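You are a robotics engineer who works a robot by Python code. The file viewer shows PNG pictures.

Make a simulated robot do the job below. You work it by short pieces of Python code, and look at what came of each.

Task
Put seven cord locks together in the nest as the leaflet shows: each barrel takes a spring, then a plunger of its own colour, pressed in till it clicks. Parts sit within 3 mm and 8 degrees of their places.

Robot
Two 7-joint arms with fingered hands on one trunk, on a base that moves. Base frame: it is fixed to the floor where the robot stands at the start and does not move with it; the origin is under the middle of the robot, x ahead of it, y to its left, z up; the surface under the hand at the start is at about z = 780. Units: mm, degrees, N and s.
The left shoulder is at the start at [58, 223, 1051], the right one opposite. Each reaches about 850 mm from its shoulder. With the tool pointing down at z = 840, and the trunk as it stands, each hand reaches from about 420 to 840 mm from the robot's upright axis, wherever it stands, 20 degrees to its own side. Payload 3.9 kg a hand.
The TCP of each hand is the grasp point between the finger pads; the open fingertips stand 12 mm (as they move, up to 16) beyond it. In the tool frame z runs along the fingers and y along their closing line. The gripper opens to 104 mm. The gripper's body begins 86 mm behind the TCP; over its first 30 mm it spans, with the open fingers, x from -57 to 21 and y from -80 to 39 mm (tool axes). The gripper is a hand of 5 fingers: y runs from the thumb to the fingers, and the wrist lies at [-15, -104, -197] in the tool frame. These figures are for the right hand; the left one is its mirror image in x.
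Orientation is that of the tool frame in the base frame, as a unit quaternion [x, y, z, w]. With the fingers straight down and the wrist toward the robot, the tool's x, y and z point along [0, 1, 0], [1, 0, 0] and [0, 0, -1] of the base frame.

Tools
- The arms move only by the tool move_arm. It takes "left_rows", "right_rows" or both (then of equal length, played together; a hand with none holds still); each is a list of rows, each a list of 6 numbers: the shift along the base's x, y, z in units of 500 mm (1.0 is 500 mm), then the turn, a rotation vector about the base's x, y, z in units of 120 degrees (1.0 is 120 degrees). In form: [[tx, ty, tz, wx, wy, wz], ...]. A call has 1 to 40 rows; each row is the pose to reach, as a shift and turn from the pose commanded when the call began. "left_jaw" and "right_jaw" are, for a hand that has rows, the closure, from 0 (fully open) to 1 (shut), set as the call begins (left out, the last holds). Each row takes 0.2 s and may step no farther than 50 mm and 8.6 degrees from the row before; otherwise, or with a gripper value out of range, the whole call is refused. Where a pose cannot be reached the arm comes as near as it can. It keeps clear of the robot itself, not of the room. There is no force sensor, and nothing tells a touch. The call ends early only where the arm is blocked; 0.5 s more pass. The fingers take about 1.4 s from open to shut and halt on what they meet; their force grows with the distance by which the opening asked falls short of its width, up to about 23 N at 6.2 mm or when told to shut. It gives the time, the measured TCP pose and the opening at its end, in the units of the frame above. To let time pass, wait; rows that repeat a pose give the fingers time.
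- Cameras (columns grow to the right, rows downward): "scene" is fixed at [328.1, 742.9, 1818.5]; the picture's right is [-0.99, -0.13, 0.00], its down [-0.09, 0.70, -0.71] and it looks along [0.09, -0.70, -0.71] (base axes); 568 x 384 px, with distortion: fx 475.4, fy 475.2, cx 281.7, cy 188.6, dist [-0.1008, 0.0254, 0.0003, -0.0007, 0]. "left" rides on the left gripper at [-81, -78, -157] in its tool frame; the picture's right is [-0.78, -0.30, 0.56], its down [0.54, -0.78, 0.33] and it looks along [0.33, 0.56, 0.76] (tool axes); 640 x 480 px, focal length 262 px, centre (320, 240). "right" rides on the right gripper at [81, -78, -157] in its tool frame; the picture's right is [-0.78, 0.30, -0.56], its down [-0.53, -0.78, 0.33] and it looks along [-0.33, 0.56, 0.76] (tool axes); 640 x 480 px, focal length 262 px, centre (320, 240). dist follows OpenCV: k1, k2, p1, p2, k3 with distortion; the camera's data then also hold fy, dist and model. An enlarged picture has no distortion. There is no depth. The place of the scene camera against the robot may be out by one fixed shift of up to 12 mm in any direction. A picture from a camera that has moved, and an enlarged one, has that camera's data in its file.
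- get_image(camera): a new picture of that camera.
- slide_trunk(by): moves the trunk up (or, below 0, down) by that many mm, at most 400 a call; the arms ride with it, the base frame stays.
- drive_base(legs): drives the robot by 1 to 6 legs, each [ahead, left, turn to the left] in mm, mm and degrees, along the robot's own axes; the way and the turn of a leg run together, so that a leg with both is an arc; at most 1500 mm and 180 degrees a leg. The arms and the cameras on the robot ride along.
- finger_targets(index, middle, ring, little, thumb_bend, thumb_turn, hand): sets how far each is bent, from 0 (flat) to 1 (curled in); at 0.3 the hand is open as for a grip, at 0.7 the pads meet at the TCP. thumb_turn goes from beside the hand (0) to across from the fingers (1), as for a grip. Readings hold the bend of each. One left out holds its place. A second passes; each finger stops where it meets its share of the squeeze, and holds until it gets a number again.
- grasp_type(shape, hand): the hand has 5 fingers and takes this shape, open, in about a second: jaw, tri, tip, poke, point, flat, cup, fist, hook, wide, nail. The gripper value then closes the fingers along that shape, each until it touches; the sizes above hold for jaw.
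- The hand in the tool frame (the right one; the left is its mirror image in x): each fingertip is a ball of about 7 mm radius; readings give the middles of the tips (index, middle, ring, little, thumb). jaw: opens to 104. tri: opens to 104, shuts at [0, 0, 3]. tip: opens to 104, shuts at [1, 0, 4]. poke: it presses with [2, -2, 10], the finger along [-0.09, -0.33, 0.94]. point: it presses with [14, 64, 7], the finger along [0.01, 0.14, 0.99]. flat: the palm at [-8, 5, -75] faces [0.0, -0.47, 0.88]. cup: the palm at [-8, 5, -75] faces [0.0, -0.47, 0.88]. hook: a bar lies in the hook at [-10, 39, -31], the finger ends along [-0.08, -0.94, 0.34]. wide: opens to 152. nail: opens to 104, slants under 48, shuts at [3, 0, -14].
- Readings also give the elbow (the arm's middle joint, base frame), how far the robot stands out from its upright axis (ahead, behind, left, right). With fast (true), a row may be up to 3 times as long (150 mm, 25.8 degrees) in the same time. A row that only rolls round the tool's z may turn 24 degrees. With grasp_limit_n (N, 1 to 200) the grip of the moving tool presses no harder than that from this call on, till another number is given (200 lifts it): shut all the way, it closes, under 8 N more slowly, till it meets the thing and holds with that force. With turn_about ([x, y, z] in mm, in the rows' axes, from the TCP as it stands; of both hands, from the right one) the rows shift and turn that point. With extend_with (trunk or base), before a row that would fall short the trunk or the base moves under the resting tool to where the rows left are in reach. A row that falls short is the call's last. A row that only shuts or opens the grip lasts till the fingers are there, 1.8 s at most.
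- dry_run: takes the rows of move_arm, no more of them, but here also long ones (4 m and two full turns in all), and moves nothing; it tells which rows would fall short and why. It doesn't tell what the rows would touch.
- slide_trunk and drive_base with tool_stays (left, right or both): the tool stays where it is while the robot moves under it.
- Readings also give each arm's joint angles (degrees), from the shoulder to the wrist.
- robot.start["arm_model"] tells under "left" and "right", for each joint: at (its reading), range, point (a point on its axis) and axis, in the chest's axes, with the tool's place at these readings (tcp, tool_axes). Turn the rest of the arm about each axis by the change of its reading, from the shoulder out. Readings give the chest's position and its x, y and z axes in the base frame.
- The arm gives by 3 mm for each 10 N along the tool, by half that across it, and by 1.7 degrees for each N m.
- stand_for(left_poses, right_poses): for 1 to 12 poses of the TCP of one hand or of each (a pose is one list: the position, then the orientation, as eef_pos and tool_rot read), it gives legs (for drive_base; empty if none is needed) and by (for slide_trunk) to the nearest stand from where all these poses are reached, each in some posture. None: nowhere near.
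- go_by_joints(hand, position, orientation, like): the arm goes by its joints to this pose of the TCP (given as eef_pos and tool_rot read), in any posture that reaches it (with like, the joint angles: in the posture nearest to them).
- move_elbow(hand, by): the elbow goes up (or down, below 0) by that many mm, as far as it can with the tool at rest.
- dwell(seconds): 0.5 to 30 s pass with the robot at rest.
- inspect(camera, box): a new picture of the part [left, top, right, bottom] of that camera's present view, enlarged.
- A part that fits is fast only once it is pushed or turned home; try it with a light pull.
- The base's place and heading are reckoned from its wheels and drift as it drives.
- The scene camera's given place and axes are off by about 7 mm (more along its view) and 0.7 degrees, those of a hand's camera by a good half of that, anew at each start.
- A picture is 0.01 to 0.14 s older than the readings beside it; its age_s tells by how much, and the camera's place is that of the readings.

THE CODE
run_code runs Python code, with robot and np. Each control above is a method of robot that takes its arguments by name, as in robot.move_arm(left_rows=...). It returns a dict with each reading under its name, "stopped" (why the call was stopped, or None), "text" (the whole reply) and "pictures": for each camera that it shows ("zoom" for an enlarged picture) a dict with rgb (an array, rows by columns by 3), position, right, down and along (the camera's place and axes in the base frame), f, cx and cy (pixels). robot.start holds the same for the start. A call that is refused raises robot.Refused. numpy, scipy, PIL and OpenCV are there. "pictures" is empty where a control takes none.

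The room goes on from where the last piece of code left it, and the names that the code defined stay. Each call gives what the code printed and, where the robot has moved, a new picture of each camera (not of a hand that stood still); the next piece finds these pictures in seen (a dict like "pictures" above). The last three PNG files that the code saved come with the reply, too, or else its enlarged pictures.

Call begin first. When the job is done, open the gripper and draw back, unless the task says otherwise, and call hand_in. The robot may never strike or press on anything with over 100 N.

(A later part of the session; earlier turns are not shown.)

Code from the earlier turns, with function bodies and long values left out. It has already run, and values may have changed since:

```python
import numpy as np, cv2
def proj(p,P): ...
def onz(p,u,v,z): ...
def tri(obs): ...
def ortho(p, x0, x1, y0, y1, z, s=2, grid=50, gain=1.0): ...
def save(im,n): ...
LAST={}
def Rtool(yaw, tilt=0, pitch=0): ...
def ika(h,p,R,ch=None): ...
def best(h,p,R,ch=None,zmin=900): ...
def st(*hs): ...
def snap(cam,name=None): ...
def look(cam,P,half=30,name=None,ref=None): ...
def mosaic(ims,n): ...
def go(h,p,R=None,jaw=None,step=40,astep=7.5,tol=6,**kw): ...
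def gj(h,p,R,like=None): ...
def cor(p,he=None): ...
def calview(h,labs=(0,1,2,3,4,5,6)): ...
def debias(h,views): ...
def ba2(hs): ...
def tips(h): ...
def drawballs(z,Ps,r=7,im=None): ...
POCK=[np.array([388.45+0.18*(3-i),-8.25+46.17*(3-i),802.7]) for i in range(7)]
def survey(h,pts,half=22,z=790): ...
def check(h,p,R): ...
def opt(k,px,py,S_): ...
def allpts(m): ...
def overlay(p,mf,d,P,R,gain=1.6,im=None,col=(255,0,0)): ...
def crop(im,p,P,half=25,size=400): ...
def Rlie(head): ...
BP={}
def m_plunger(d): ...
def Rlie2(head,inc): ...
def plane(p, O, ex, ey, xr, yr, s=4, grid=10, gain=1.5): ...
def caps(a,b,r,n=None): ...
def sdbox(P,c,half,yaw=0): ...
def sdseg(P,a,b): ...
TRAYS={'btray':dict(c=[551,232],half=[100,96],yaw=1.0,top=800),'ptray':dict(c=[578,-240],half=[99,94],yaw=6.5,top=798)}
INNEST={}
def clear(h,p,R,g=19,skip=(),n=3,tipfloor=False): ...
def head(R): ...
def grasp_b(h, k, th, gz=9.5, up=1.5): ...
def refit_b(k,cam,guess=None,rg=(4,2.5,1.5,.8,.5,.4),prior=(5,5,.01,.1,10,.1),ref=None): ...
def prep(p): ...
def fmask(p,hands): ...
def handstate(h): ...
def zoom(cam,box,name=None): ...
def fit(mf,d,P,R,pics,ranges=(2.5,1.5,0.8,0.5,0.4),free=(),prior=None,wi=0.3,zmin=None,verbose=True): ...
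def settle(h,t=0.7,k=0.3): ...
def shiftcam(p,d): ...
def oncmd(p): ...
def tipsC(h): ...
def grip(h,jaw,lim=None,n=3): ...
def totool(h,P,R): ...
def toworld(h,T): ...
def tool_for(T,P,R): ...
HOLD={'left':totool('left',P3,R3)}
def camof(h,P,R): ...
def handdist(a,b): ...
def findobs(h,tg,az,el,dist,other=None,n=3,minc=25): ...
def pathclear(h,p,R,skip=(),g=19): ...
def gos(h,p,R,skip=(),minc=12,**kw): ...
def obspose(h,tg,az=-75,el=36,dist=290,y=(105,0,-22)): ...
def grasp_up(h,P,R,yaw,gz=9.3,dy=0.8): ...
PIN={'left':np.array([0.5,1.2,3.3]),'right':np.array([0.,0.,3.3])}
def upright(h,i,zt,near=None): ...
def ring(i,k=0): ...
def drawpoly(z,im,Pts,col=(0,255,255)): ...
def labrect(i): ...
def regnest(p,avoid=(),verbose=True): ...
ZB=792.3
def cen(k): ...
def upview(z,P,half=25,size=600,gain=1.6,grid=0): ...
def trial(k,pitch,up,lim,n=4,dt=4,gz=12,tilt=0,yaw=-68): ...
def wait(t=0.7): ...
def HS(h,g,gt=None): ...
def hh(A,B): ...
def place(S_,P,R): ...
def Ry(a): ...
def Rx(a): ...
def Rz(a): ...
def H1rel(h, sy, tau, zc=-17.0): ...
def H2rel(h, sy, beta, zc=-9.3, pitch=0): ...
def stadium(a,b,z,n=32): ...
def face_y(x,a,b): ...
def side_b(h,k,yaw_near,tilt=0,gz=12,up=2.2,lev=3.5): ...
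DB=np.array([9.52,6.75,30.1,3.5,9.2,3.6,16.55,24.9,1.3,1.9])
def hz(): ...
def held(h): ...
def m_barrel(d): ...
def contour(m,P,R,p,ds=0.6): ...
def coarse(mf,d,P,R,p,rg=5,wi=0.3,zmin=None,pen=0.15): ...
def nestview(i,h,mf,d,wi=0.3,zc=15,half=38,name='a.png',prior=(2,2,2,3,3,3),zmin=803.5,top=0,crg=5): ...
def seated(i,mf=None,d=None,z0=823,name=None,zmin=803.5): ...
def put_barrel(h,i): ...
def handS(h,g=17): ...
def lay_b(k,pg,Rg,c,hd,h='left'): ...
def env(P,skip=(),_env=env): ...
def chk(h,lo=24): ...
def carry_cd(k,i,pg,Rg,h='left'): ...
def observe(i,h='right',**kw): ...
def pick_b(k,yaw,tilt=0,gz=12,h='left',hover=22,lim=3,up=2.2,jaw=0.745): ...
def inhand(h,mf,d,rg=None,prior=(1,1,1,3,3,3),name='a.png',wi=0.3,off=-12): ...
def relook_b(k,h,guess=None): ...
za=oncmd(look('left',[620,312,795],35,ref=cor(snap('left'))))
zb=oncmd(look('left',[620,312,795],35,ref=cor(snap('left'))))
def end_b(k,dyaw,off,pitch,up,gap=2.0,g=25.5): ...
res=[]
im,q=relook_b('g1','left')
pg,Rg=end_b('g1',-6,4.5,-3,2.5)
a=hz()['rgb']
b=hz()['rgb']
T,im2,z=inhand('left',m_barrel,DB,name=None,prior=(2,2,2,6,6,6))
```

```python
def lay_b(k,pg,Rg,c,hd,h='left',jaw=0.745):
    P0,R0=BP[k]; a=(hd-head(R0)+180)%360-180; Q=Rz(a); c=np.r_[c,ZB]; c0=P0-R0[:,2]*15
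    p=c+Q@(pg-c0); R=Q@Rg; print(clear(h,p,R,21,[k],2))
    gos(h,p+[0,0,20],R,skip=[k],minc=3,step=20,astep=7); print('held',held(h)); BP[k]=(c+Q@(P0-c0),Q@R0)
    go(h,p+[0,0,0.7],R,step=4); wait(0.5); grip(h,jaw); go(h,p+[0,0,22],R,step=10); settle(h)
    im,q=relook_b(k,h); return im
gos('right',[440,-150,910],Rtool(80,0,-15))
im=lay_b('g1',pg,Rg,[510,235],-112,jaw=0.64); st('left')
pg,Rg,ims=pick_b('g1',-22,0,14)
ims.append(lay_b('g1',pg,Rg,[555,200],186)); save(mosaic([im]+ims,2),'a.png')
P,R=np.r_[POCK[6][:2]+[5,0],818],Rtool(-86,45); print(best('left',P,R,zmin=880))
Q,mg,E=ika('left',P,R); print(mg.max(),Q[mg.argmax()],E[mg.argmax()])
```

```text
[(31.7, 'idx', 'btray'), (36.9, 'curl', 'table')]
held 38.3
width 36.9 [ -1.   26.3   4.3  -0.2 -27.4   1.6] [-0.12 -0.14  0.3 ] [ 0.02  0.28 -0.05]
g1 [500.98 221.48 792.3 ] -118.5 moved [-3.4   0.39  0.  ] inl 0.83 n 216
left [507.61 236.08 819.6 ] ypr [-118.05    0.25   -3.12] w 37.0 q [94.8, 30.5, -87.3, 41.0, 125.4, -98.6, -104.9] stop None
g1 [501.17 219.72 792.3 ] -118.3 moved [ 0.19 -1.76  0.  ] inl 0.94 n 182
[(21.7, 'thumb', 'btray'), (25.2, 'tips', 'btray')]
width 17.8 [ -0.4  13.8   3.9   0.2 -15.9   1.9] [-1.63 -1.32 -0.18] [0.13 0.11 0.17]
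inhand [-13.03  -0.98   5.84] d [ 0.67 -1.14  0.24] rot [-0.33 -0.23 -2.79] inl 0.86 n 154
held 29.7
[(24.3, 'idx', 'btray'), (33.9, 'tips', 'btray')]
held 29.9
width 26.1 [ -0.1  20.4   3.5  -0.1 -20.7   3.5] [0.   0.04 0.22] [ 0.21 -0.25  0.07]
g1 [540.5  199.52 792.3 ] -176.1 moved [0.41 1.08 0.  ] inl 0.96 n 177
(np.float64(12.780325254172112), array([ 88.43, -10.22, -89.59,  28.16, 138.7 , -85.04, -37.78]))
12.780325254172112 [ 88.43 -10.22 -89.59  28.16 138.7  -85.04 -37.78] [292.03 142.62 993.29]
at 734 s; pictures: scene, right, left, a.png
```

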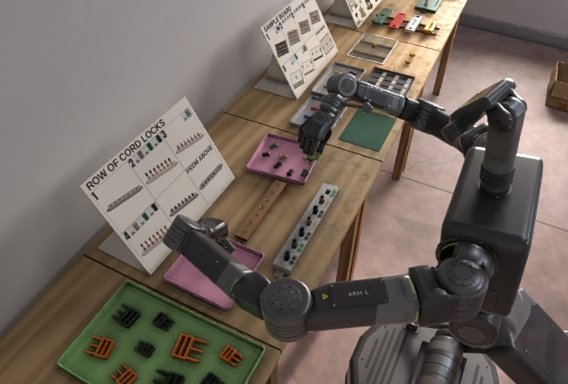

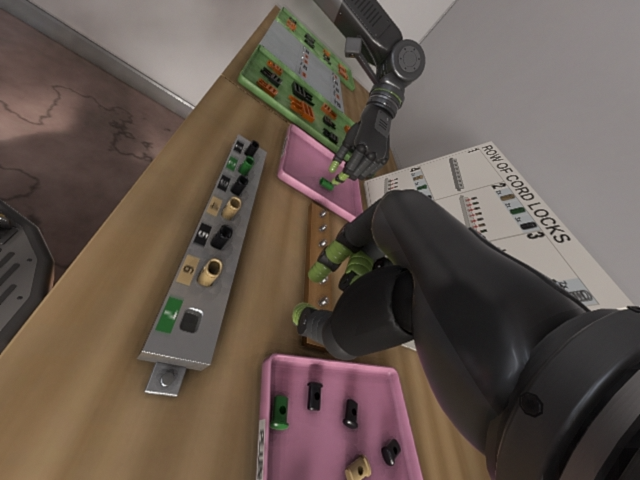

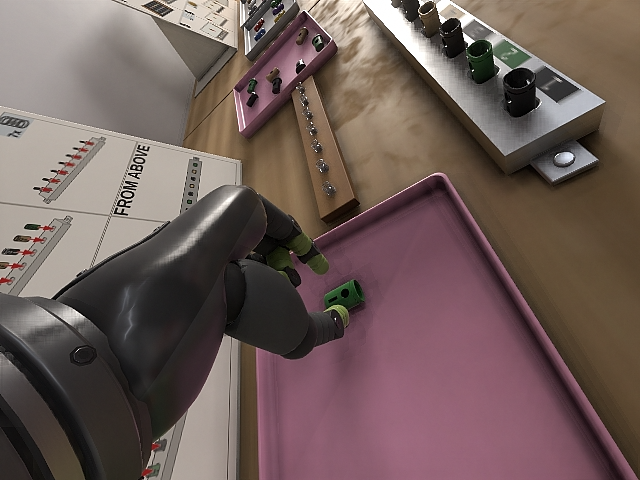

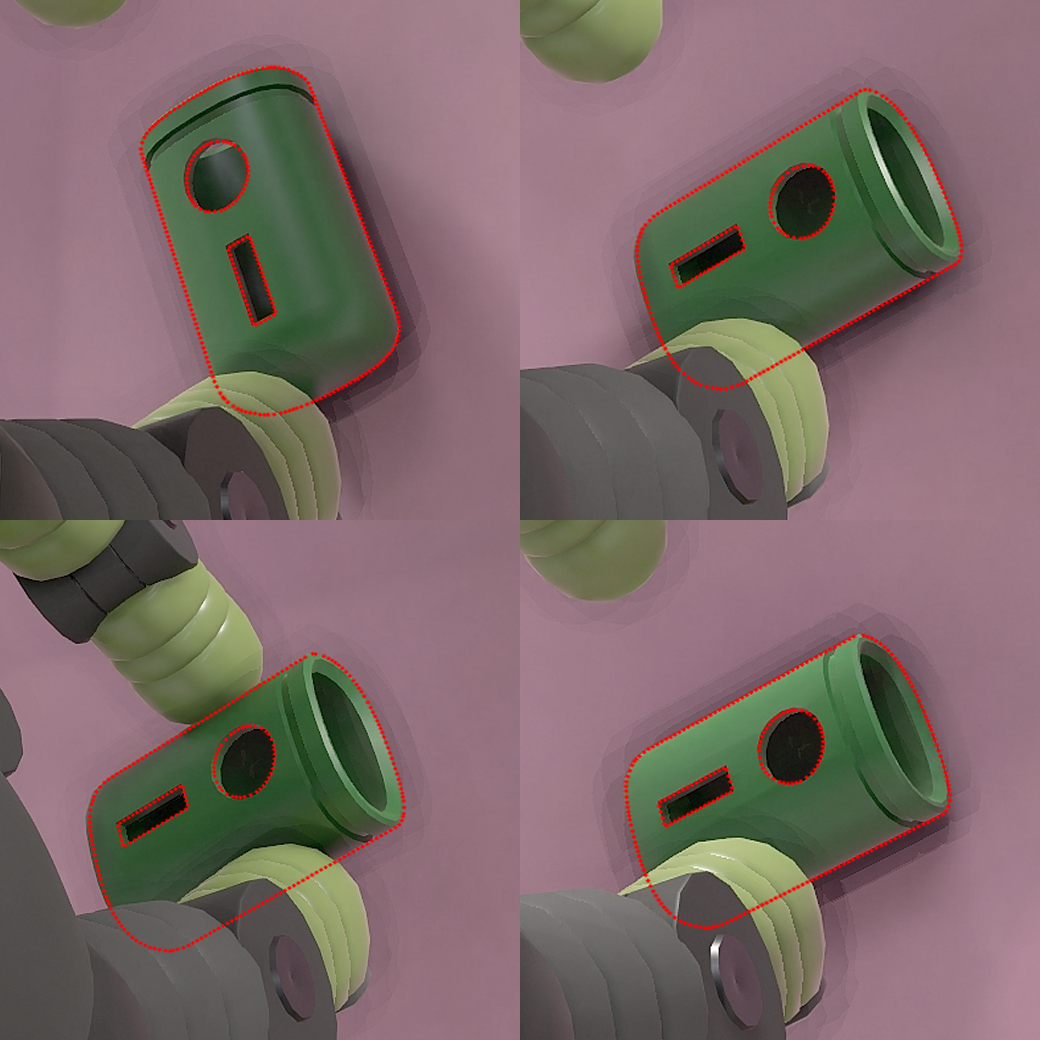

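```python
for P in([420,-60,856],[400,-120,856],[393,-147,850],[393,-147,817]): print(P,best('left',P,Rtool(-86,45),zmin=880))
observe(6,dist=330)
pg,Rg,ims=pick_b('g1',-85,-45,9,up=2.2)
del BP['g1']; h='left'
go(h,pg+[0,0,38],Rg,step=10); chk(h)
P,R=upright(h,6,840,near=Rtool(-90,45))
gos(h,[470,100,848],Rtool(-88,-25),step=25,astep=6); chk(h)
gos(h,[450,30,856],Rtool(-88,15),step=25,astep=6); chk(h)
gos(h,[415,-70,858],R,step=25,astep=6); chk(h)
gos(h,[396,-140,858],R,step=20); chk(h)
gos(h,P,R,step=10,minc=5); chk(h); settle('left',0.5); st('left')
P1,R1,im2=nestview(6,'left',m_barrel,DB,name=None); save(mosaic([cv2.resize(i,(480,480)) for i in ims+im2],2),'a.png')
```

```text
[420, -60, 856] (np.float64(25.12553355213973), array([ 93.96,   2.13, -94.14,  36.78, -34.36,  89.15, 141.16]))
[400, -120, 856] (np.float64(18.960149383426142), array([ 92.42,  -4.04, -89.96,  36.19, 141.26, -85.48, -34.35]))
[393, -147, 850] (np.float64(14.54775834115091), array([ 91.68,  -8.45, -89.82,  32.28, 140.67, -84.78, -34.4 ]))
[393, -147, 817] (np.float64(12.599536815233733), array([ 88.33, -10.4 , -89.55,  27.8 , 138.61, -85.13, -37.95]))
g1 [539.77 199.37 791.19] -176.3 moved [-0.73 -0.15 -1.11] inl 0.87 n 228
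[(20.1, 'idx', 'btray'), (32.9, 'curl', 'table')]
width 14.1 [ -1.5  13.8   3.8   0.4 -17.3   3.2] [ 0.25 -0.47  0.34] [-0.11 -0.03  0.16]
inhand [-7.22 -1.55 -0.87] d [ 0.39 -1.71  0.55] rot [-0.85 -1.41 -0.07] inl 0.74 n 162
held 30.0
left [ 392.21 -147.12  833.5 ] ypr [-86.02  44.85   0.06] w 14.6 q [89.3, -7.3, -86.8, 34.1, 136.5, -84.2, -34.3] stop None
reg left [0.04 0.19 2.77] n 57 inl 1.00
reg right [ 0.16 -1.33  0.3 ] n 286 inl 0.75
coarse [-1.2   0.52 -1.42] [0.26 0.26]
part rel. pocket [-1.22  0.4  35.97] lean [0.74 1.09] yaw -1.0 inl 0.56 n 314 held 30.2
at 754 s; pictures: scene, right, left, a.png
```

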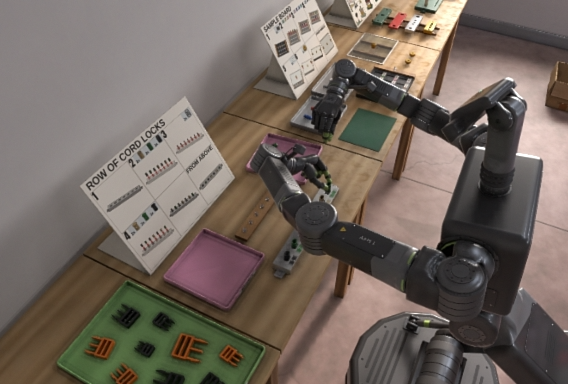

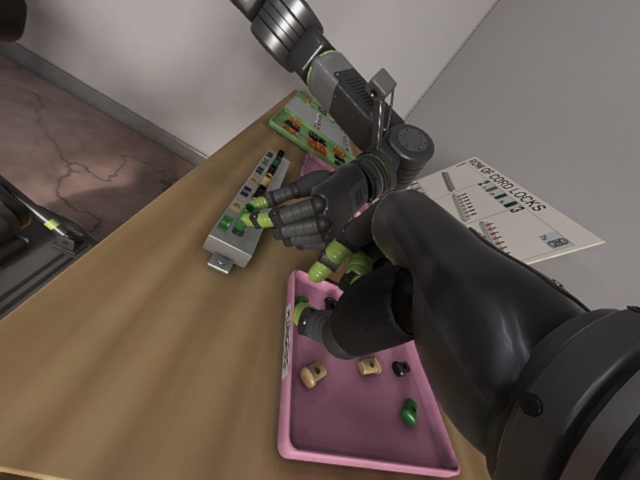

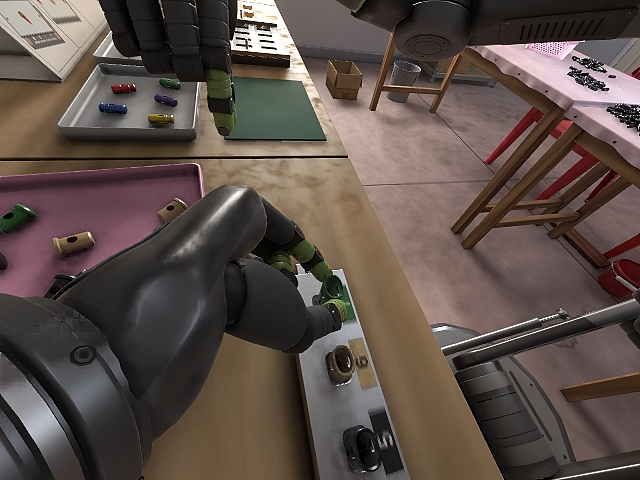

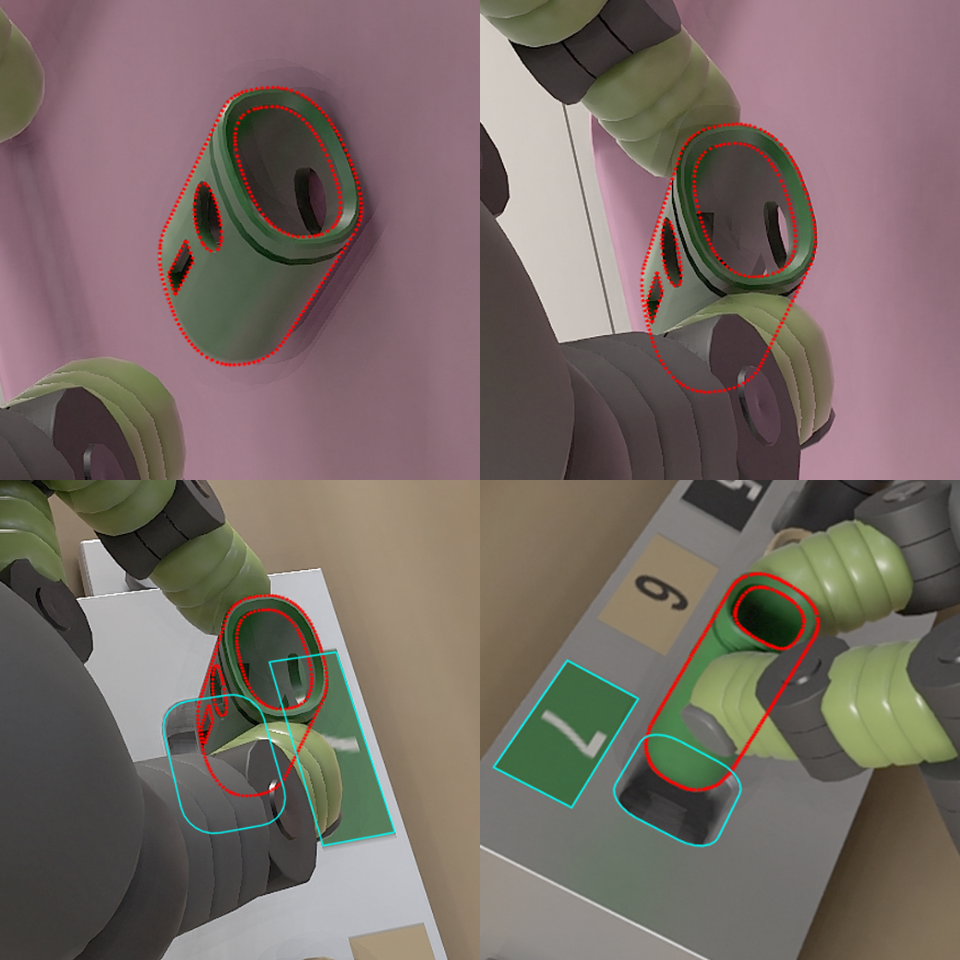

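```python
h='left';i=6
P,R=upright(h,i,835); go(h,P,R,step=5)
P,R=upright(h,i,823.8); go(h,P,R,step=2.5); wait(0.5)
P1,R1,ims=nestview(i,h,m_barrel,DB,name=None,crg=3)
assert np.linalg.norm((P1-POCK[i])[:2])<1.8 and P1[2]<826
grip(h,0.745); go(h,P+[0,0,25],R,step=8); go(h,P+[0,15,50],R); settle(h)
P1,im2=seated(i); INNEST[i]=823.; save(mosaic(ims+im2,2),'a.png')
gos('left',[420,20,900],Rtool(-86,20)); gos('left',[520,130,880],Rtool(-60,0,-10)); settle('left')
gos('right',[560,-130,870],Rtool(50,0,0)); settle('right')
ZS={}
for h in('left','right'):
    ref=cor(snap(h))
    for j in range(7): ZS[h,j]=oncmd(look(h,[539,89-35*j,800],14,ref=ref))
save(mosaic([upview(ZS[h,j],np.array([539,89-35*j,800.]),16,300,grid=5,gain=1.2) for h in('left','right') for j in range(7)],4),'b.png')
```

```text
reg left [-0.92 -0.16  0.38] n 64 inl 1.00
reg right [ 0.15 -1.21  0.28] n 286 inl 0.76
coarse [-0.6   0.21 -0.8 ] [0.23 0.23]
part rel. pocket [-0.74  0.31 20.21] lean [-1.9  1.1] yaw -0.9 inl 0.57 n 262 held 30.2
width 25.1 [  0.4  20.3   4.1   0.5 -21.    3. ] [-0.72  0.6   0.62] [-0.06  0.05  0.02]
seated 7 [ 0.1   0.15 19.93] lean [0.68 0.44] inl 0.70 [0.26 0.26]
at 768 s; pictures: scene, right, left, a.png, b.png
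```

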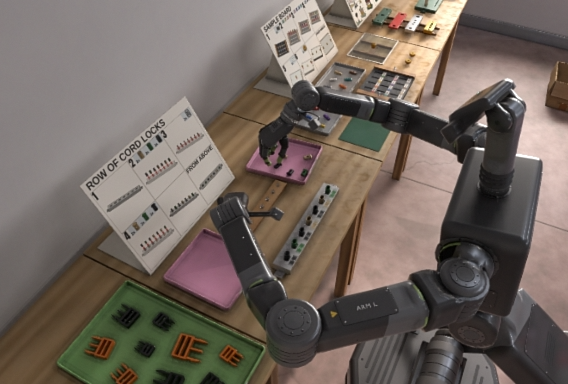

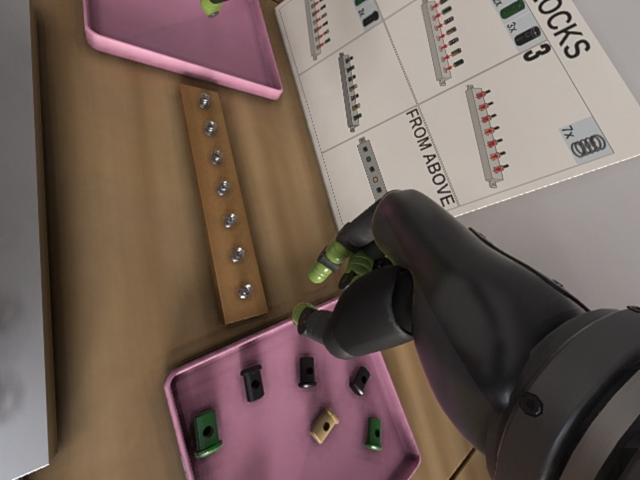

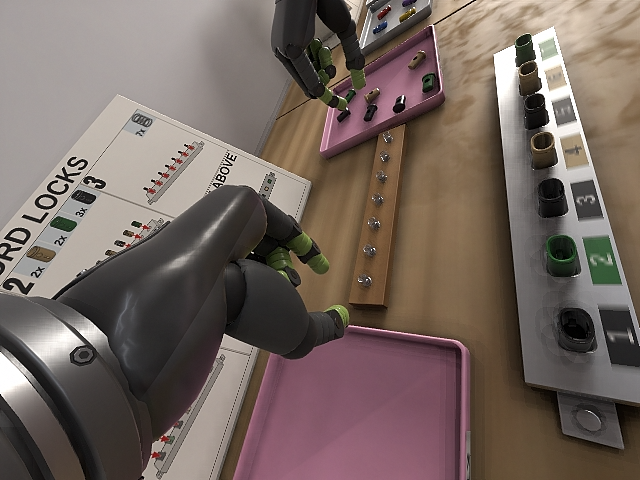

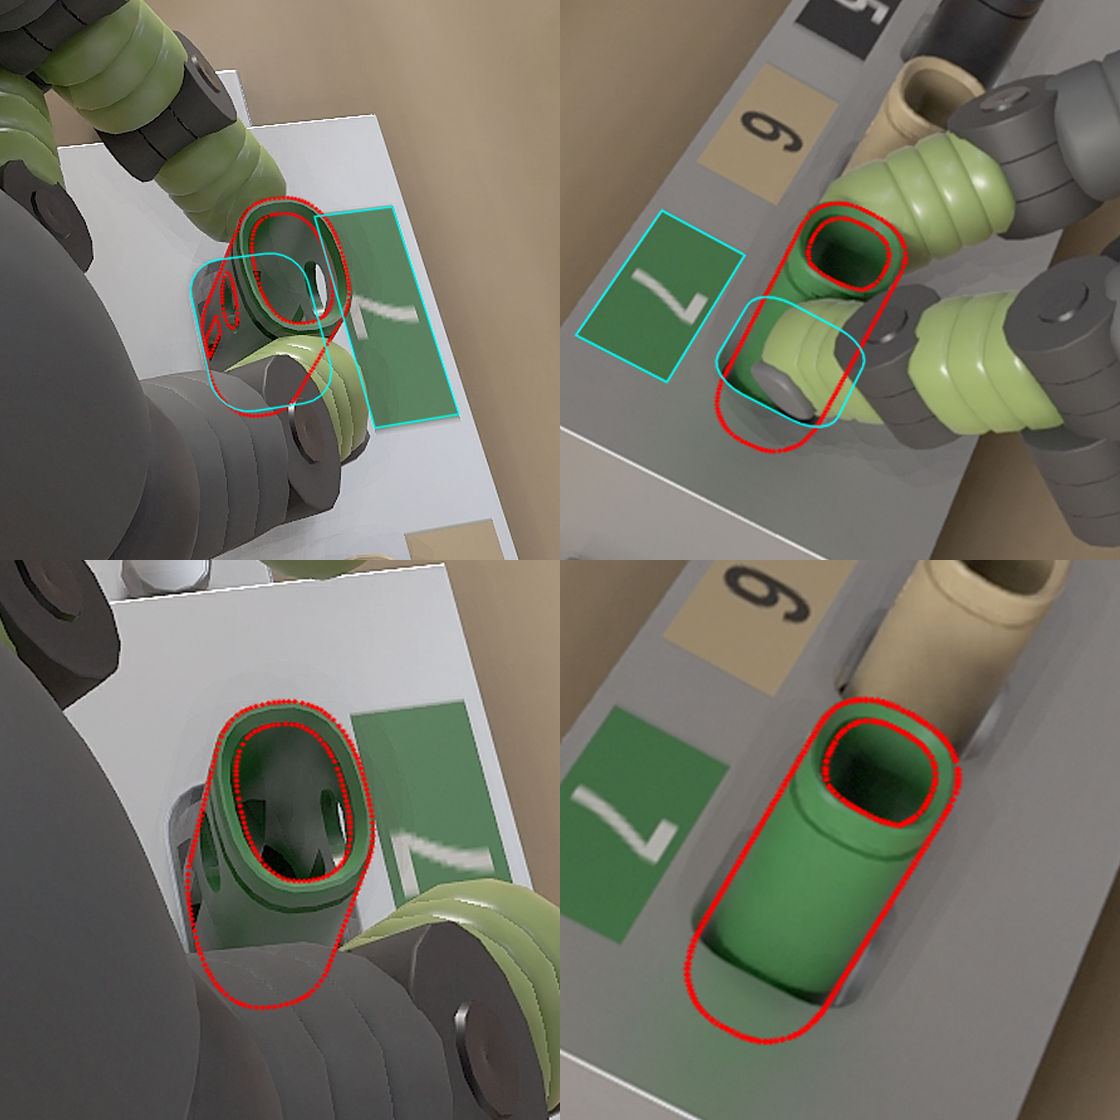

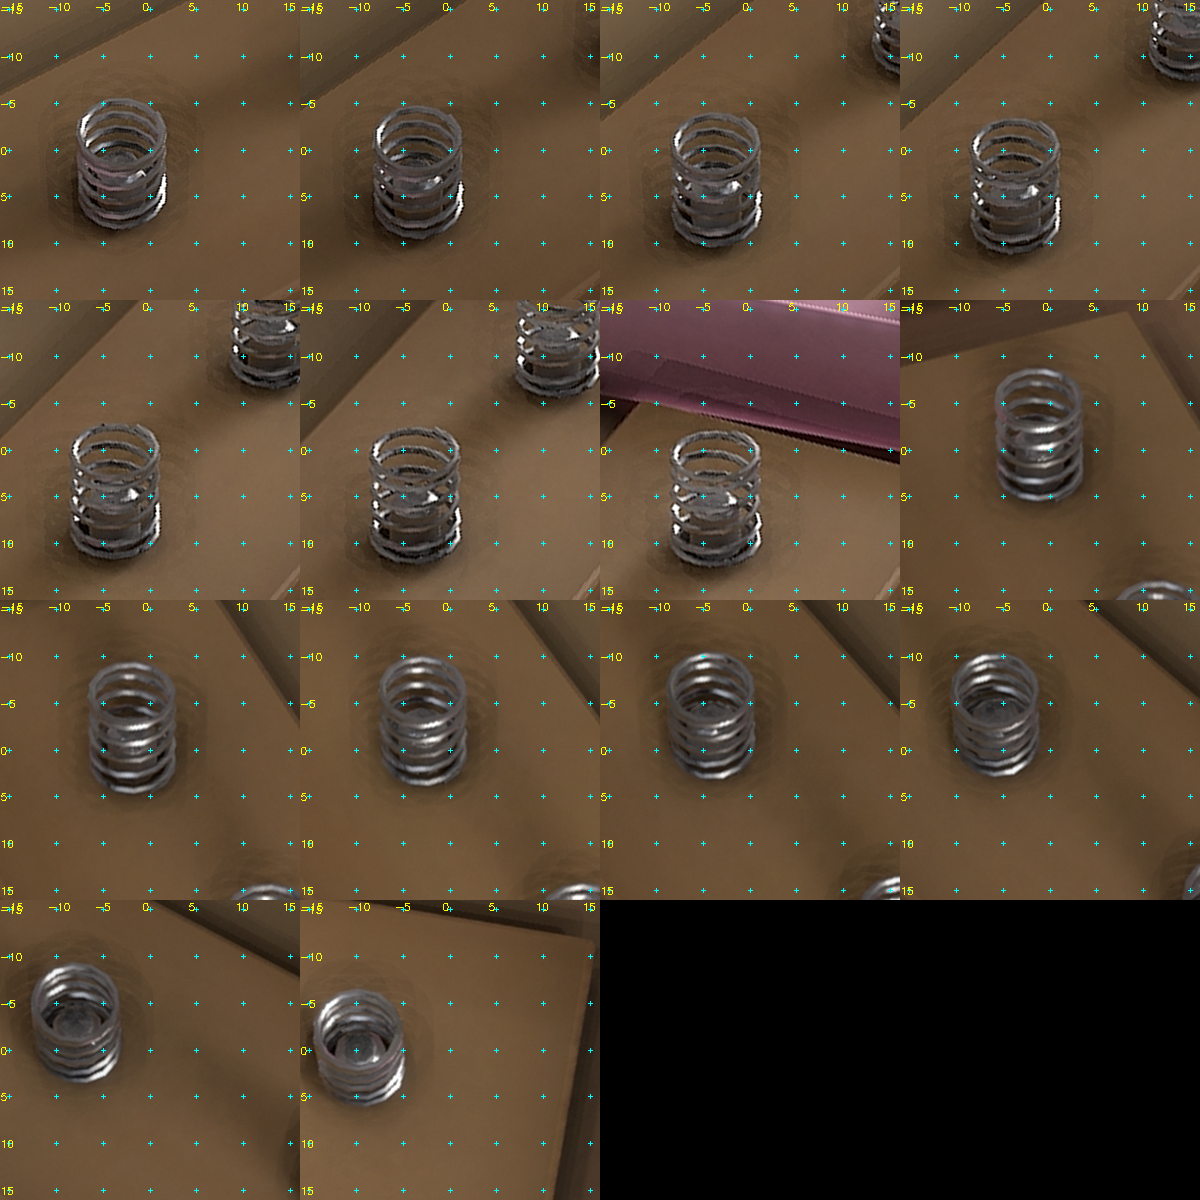

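```python
def circ(r,z,n=32):
    t=np.linspace(0,2*np.pi,n,endpoint=False); return np.c_[r*np.cos(t),r*np.sin(t),np.full(n,z)]
def m_spring(d):
    r,H=d; return [np.vstack([circ(r-.3,0),circ(r,-.35),circ(r,-H+.35),circ(r-.3,-H)])],[]
DS=np.array([4.65,11.])
def upt(z,P,x,y):
    d=P-z['position']; d/=np.linalg.norm(d); ex=np.cross(d,[0,0,1.]); ex/=np.linalg.norm(ex); ey=np.cross(d,ex); return (z,*proj(z,P+x*ex+y*ey)[0])
tl=[(-3,-1.6),(-3.4,-1.2),(-3.6,-.6),(-3.7,-.3),(-3.7,0),(-3.7,.2),(-3.7,.4)]; tr=[(-1.1,-5.3),(-1.9,-5.9),(-2.8,-6.4),(-4.1,-6.5),(-5.8,-6.1),(-7.9,-4.9),(-9.8,-2.3)]
SPR={};ims=[]
for j in range(7):
    C=np.array([539,89-35*j,800.]); X,res=tri([upt(ZS['left',j],C,*tl[j]),upt(ZS['right',j],C,*tr[j])]); SPR[j]=X
    for h in('left','right'):
        P1,R1,d,q=fit(m_spring,DS,X,np.eye(3),[ZS[h,j]],prior=[2,2,.01,.1,.1,.1],ranges=(1.5,1,.6),verbose=False)
        P1,R1,d,q=fit(m_spring,DS,P1,np.eye(3),[ZS[h,j]],prior=[2,2,.01,.1,.1,.1],ranges=(.8,.5,.4),free=[0,1],verbose=False); print(j,h,X,res,P1,d,round(q,2))
        ims.append(crop(overlay(ZS[h,j],m_spring,d,P1,R1),ZS[h,j],X-[0,0,5],12,260))
save(mosaic(ims,4),'a.png')
```

```text
0 left [539.22  92.25 804.51] [0.19 0.19] [539.78  92.13 804.51] [ 4.79 11.51] 0.97
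0 right [539.22  92.25 804.51] [0.19 0.19] [539.34  92.84 804.51] [ 4.74 11.71] 1.0
1 left [539.05  58.2  804.8 ] [0.28 0.28] [539.5   58.15 804.8 ] [ 4.76 11.58] 0.99
1 right [539.05  58.2  804.8 ] [0.28 0.28] [539.03  58.54 804.8 ] [ 4.72 10.31] 0.87
2 left [538.91  24.24 804.83] [0.24 0.24] [539.35  24.06 804.83] [ 4.74 11.66] 0.99
2 right [538.91  24.24 804.83] [0.24 0.24] [538.83  24.43 804.83] [ 4.73 11.71] 0.99
3 left [538.71  -9.82 804.92] [0.37 0.37] [539.18  -9.91 804.92] [ 4.74 11.57] 0.96
3 right [538.71  -9.82 804.92] [0.37 0.37] [538.61  -9.61 804.92] [ 4.7  11.73] 1.0
4 left [538.45 -43.81 804.97] [0.47 0.47] [538.98 -43.91 804.97] [ 4.71 11.51] 0.91
4 right [538.45 -43.81 804.97] [0.47 0.47] [538.34 -43.62 804.97] [ 4.71 11.73] 1.0
5 left [538.22 -77.63 805.19] [0.5 0.5] [538.76 -77.83 805.19] [ 4.64 11.68] 0.9
5 right [538.22 -77.63 805.19] [0.5 0.5] [537.97 -77.66 805.19] [ 4.74 11.42] 1.0
6 left [ 538.15 -111.39  805.36] [0.42 0.42] [ 538.59 -111.71  805.36] [ 4.64 11.71] 0.94
6 right [ 538.15 -111.39  805.36] [0.42 0.42] [ 537.65 -111.58  805.36] [ 4.75 11.18] 0.98
at 768 s; pictures: a.png
```

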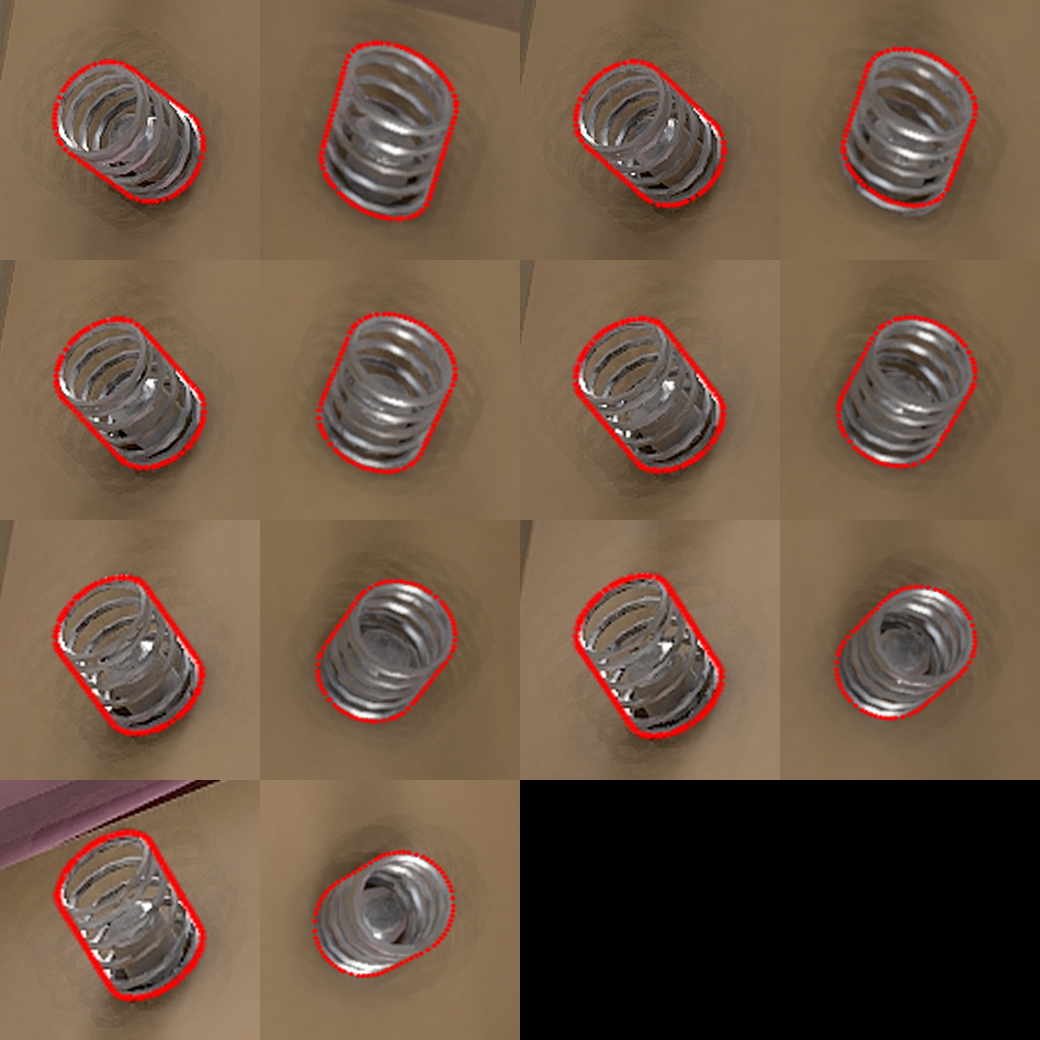

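```python
DS=np.array([4.7,11.6]); ZSP=805.0
for j in range(7): SPR[j]=np.array([539.4-0.2*j,92.3-33.97*j,ZSP])
def env(P,skip=(),_env=env):
    o=_env(P,skip); o['strip']=sdbox(P,[539,-10,786.5],[21,122,7]); del o['springs']
    for j,c in SPR.items():
        if 's%d'%j not in skip: o['s%d'%j]=sdseg(P,c-[0,0,2.5],c-[0,0,10])-5.3
    return o
def grasp_s(h,j,yaw,dz=2.0,lev=3.0,tilt=0):
    R=Rtool(yaw,0)@Rx(-lev)@Ry(-tilt); return SPR[j]-[0,0,dz]-R@PIN[h],R
def fit_s(h,P,z,fixz=True,rg=4,R=np.eye(3)):
    uv,_=coarse(m_spring,DS,P,R,z,rg,wi=0.1); P0=onz(z,*uv,P[2])
    P1,R1,_,q=fit(m_spring,DS,P0,R,[z],prior=[2,2,.01,.1,.1,.1],ranges=(1,.7,.5),wi=0.1,verbose=False); return P1,q
PIN['left']=np.array([0.3,-0.3,3.4])
pg,Rg=grasp_s('left',0,-10); print(clear('left',pg,Rg,15.5,['s0'],3))
Po,Ro=obspose('right',SPR[0],az=-105,el=25,dist=300,y=(75,-10,-32)); print(Po,proj(camof('right',Po,Ro),SPR[0]),best('right',Po,Ro)[0],clear('right',Po,Ro,n=2))
gos('left',pg+[0,0,14],Rg,jaw=0.84,minc=5); gos('right',Po,Ro); settle('left');settle('right',0.5)
zl=oncmd(look('left',SPR[0],18,ref=cor(snap('left')))); zr=oncmd(look('right',SPR[0]+[0,0,5],20,ref=cor(snap('right'))))
P1,q=fit_s('left',SPR[0],zl); print(P1,q,held('left'))
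save(mosaic([crop(drawballs(z,tipsC('left')[[0,4]],im=overlay(z,m_spring,DS,P1,np.eye(3))),z,SPR[0]+[0,0,3],25,560) for z in(zl,zr)],2),'a.png')
```

```text
[(0.9, 'tips', 'strip'), (6.0, 'thumb', 'strip'), (7.1, 'idx', 'strip')]
[570.09 -42.28 827.6 ] [[249.13 212.  ]] 47.58060391915359 [(13.4, 'tips', 'strip'), (17.1, 'thumb', 'strip')]
[539.44  92.41 805.  ] 1.0 31.9
at 773 s; pictures: scene, right, left, a.png
```

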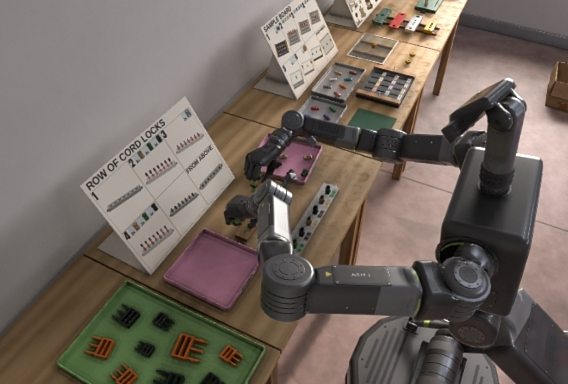

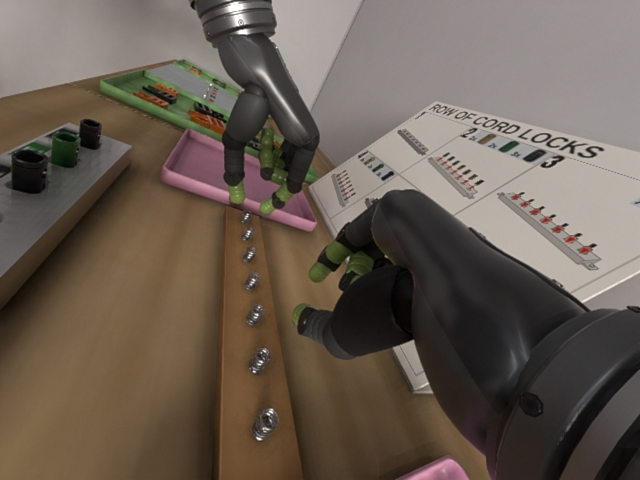

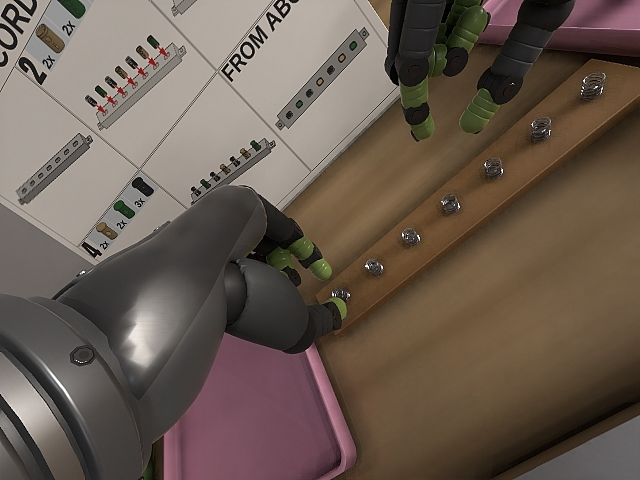

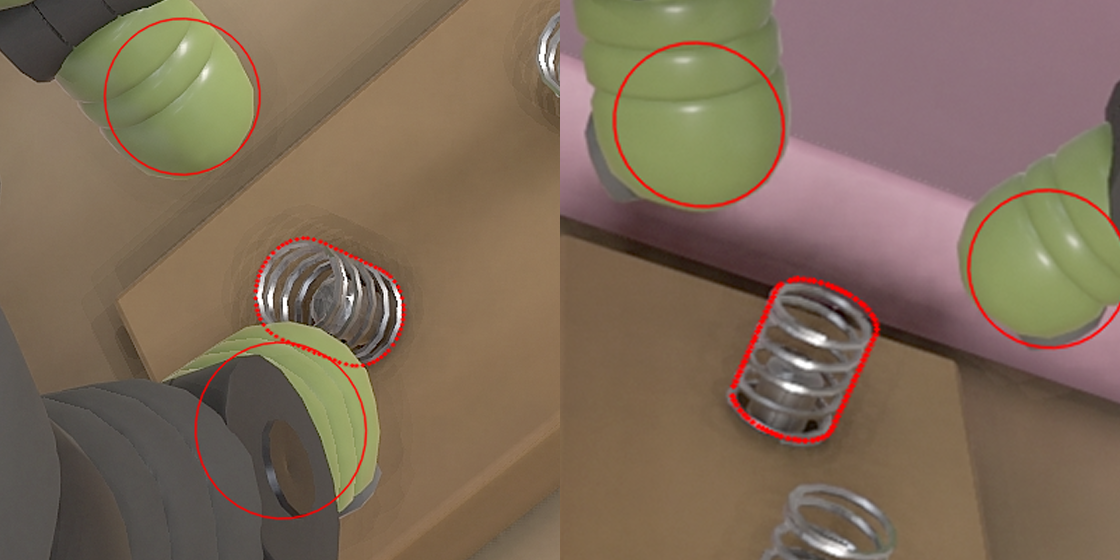

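```python
SPR[0]=P1; pg,Rg=grasp_s('left',0,-10,dz=1.9)
go('left',pg,Rg,step=3); wait(0.5)
rl=cor(snap('left')); rr=cor(snap('right')); ims=[]
def two(c,half=16,rl=None,rr=None,size=400,gain=1.3):
    out=[]
    for h,ref in(('left',rl),('right',rr)):
        z=oncmd(look(h,c,half,ref=ref or cor(snap(h)))); out.append(upview(z,c,half,size,gain=gain))
    return out
ims+=two(SPR[0]-[0,0,3],20,rl,rr)
grip('left',1.0,3); HOLD['left']=totool('left',SPR[0],np.eye(3)); ims+=two(SPR[0]-[0,0,3],20,rl,rr)
go('left',pg+[0,0,8],Rg,step=1.5); go('left',pg+[0,0,16],Rg,step=5); wait(0.5); print(held('left')); ims+=two(SPR[0]+[0,0,13],20)
save(mosaic([ims[i] for i in(0,2,4,1,3,5)],3),'a.png')
```

```text
width 6.7 [-2.5  8.7  4.8  0.6 -9.9  1.9] [-0.79  0.12 -0.61] [-0.11 -0.11 -0.25]
12.9
at 779 s; pictures: scene, left, a.png
```

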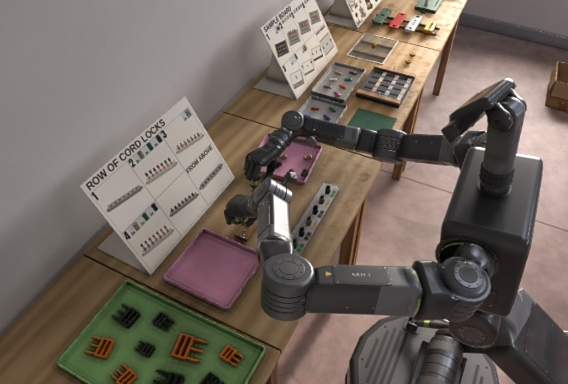

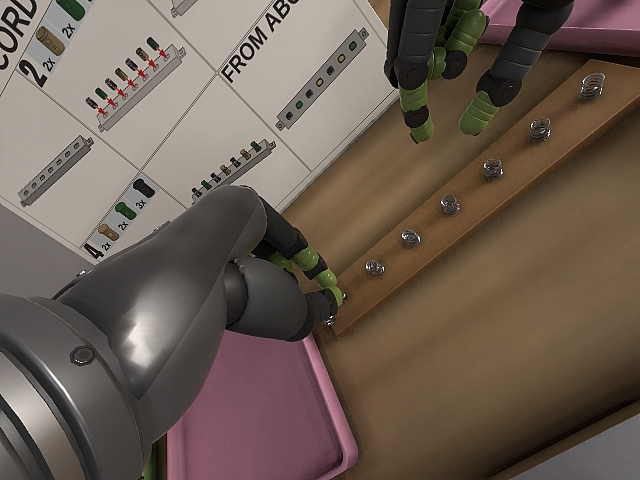

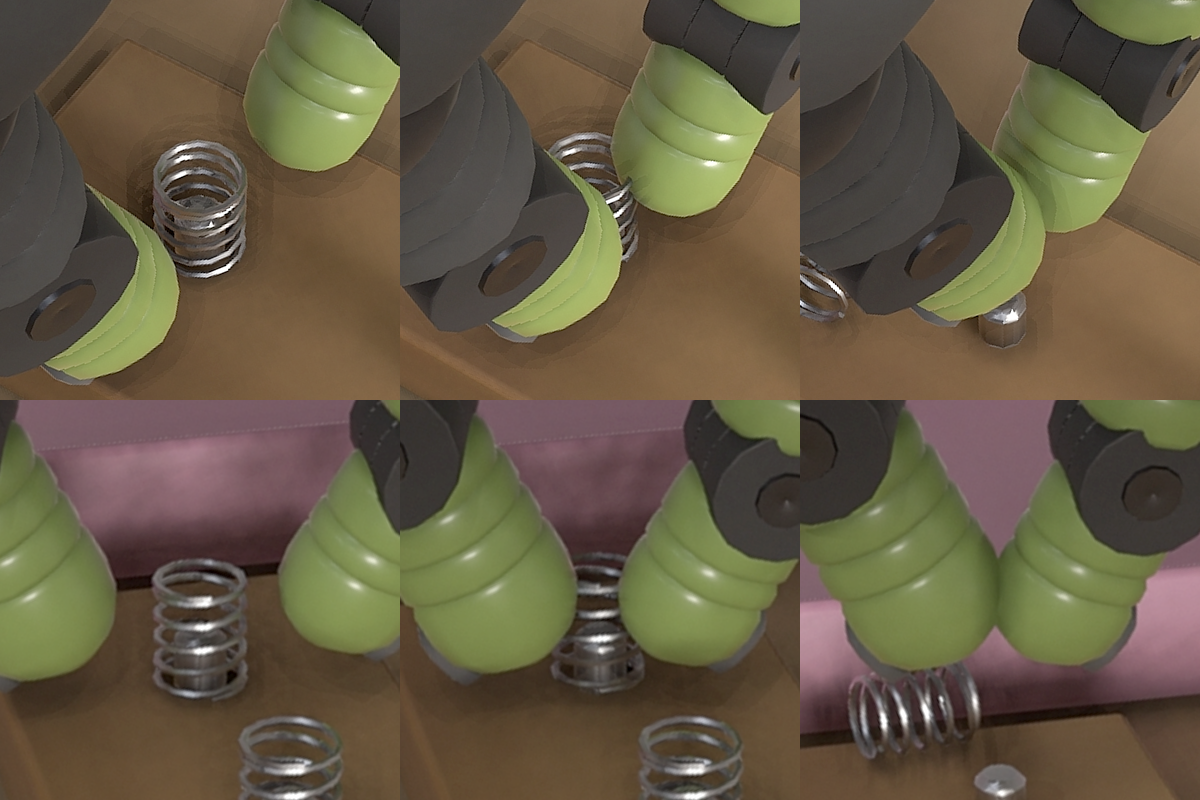

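```python
go('left',pg+[0,0,40],Rg,step=10); gos('left',pg+[10,45,45],Rg,jaw=0.8); settle('left')
C=np.array([533,103,798.])
zl=oncmd(look('left',C,25,ref=cor(snap('left')))); zr=oncmd(look('right',C,25,ref=cor(snap('right'))))
save(mosaic([ortho(z,508,563,78,133,798.2,s=10,grid=5,gain=1.3) for z in(zl,zr)],2),'a.png'); print(zl['position'],zr['position'])
```

```text
[ 452.85   74.05 1003.4 ] [ 474.27 -167.59  934.41]
at 783 s; pictures: scene, left, a.png
```

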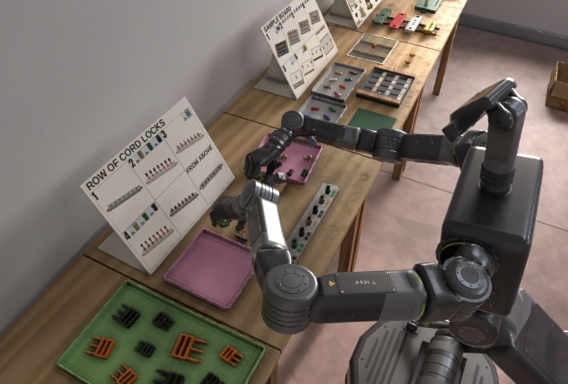

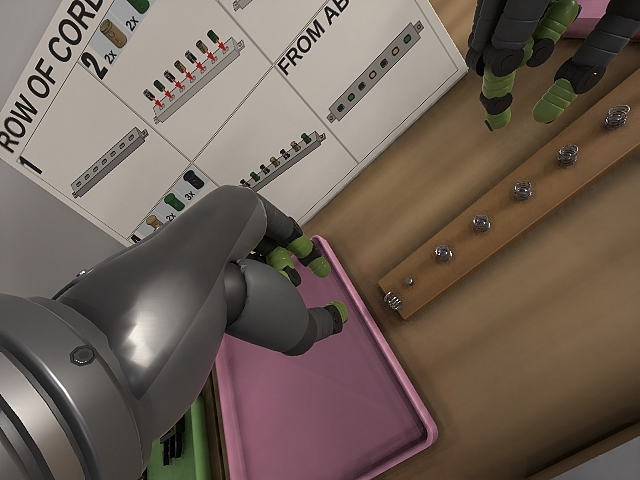

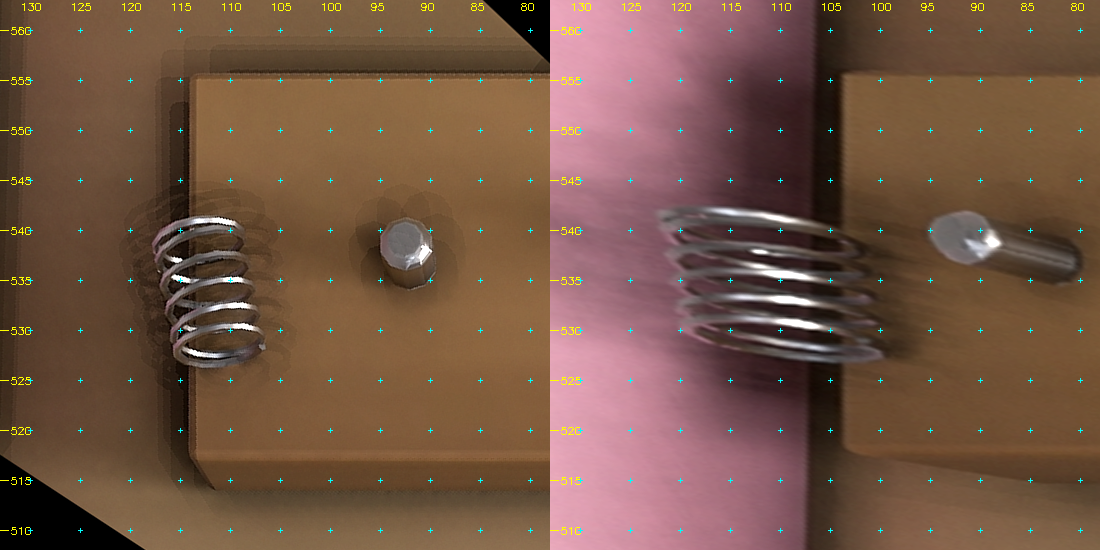

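```python
def fit_ls(h,C,hd,z=None,rg=4):
    R=Rlie(hd); P=C+R[:,2]*5.8
    z=z or oncmd(look(h,C,16,ref=cor(snap(h)))); uv,_=coarse(m_spring,DS,P,R,z,rg,wi=0.1); P0=onz(z,*uv,C[2])
    P1,R1,_,q=fit(m_spring,DS,P0,R,[z],prior=[2,2,.01,.1,10,.1],ranges=(1,.7,.5),wi=0.1,verbose=False); C1=P1-R1[:,2]*5.8
    print('lying spring',C1,round(head(R1),1),round(q,2)); return C1,head(R1),crop(overlay(z,m_spring,DS,P1,R1),z,C1,16,400)
del SPR[0]
PIN['left']=np.array([-0.4,-0.3,3.4])
C,hd,im=fit_ls('left',np.array([534.1,112.2,798.2]),10,zl)
Rg=Rtool(hd,0); pg=np.r_[C[:2],793.5+7.8]-Rg@PIN['left']
gos('left',pg+[0,0,12],Rg,jaw=0.815,minc=4); settle('left')
C,hd,im=fit_ls('left',C,hd); Rg=Rtool(hd,0); pg=np.r_[C[:2],793.5+7.8]-Rg@PIN['left']
go('left',pg,Rg,step=2.5); wait(0.5); ims=[im]+two(C+[0,0,3],22)
save(mosaic(ims,3),'a.png')
```

```text
lying spring [533.58 112.05 798.2 ] 11.3 0.83
lying spring [534.96 112.03 798.2 ] 11.5 0.82
at 787 s; pictures: scene, left, a.png
```

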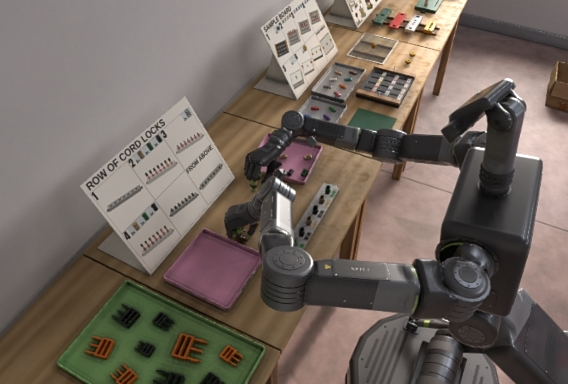

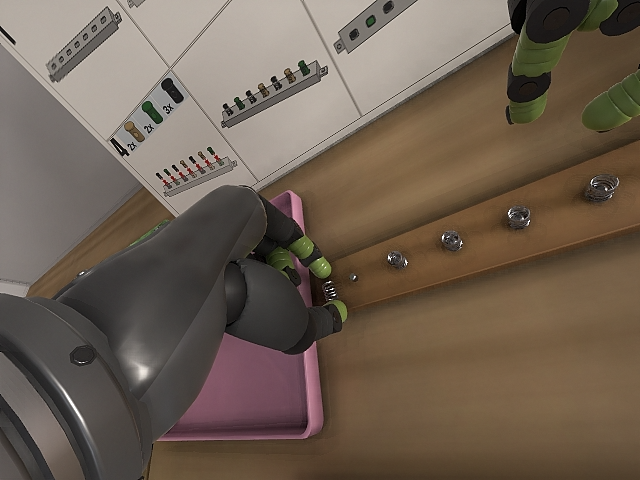

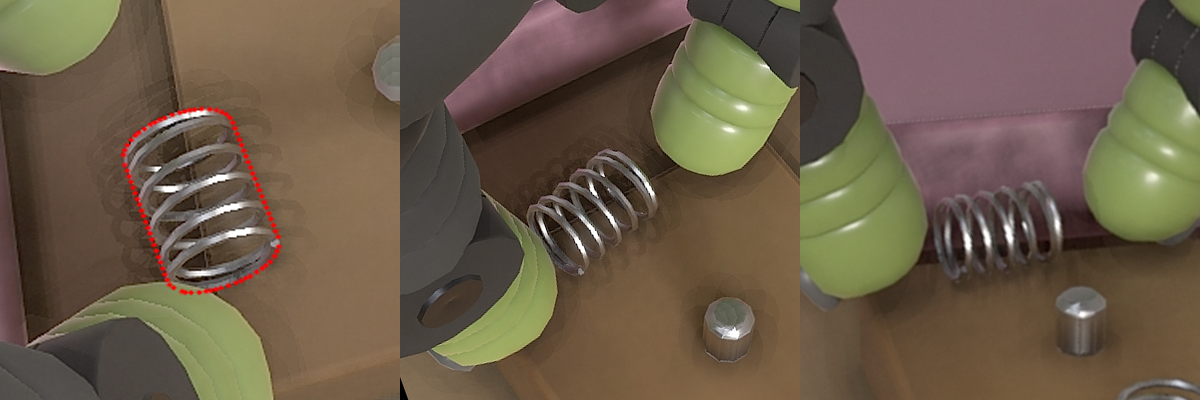

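```python
pg=pg+Rg@[0.9,-0.6,0.5]; go('left',pg,Rg); wait(0.5)
grip('left',1.0,2); ims=two(C+[0,0,3],22)
if held('left')>20:
    go('left',pg+[0,0,3],Rg,step=1.5); wait(0.5); print(held('left')); ims+=two(C+[0,0,5],22)
save(mosaic(ims,2),'a.png')
```

```text
width 7.3 [ -0.9  11.7   4.2  -0.1 -12.6   3.3] [ 0.73 -0.12  0.3 ] [-0.06 -0.1  -0.02]
18.2
at 790 s; pictures: scene, left, a.png
```

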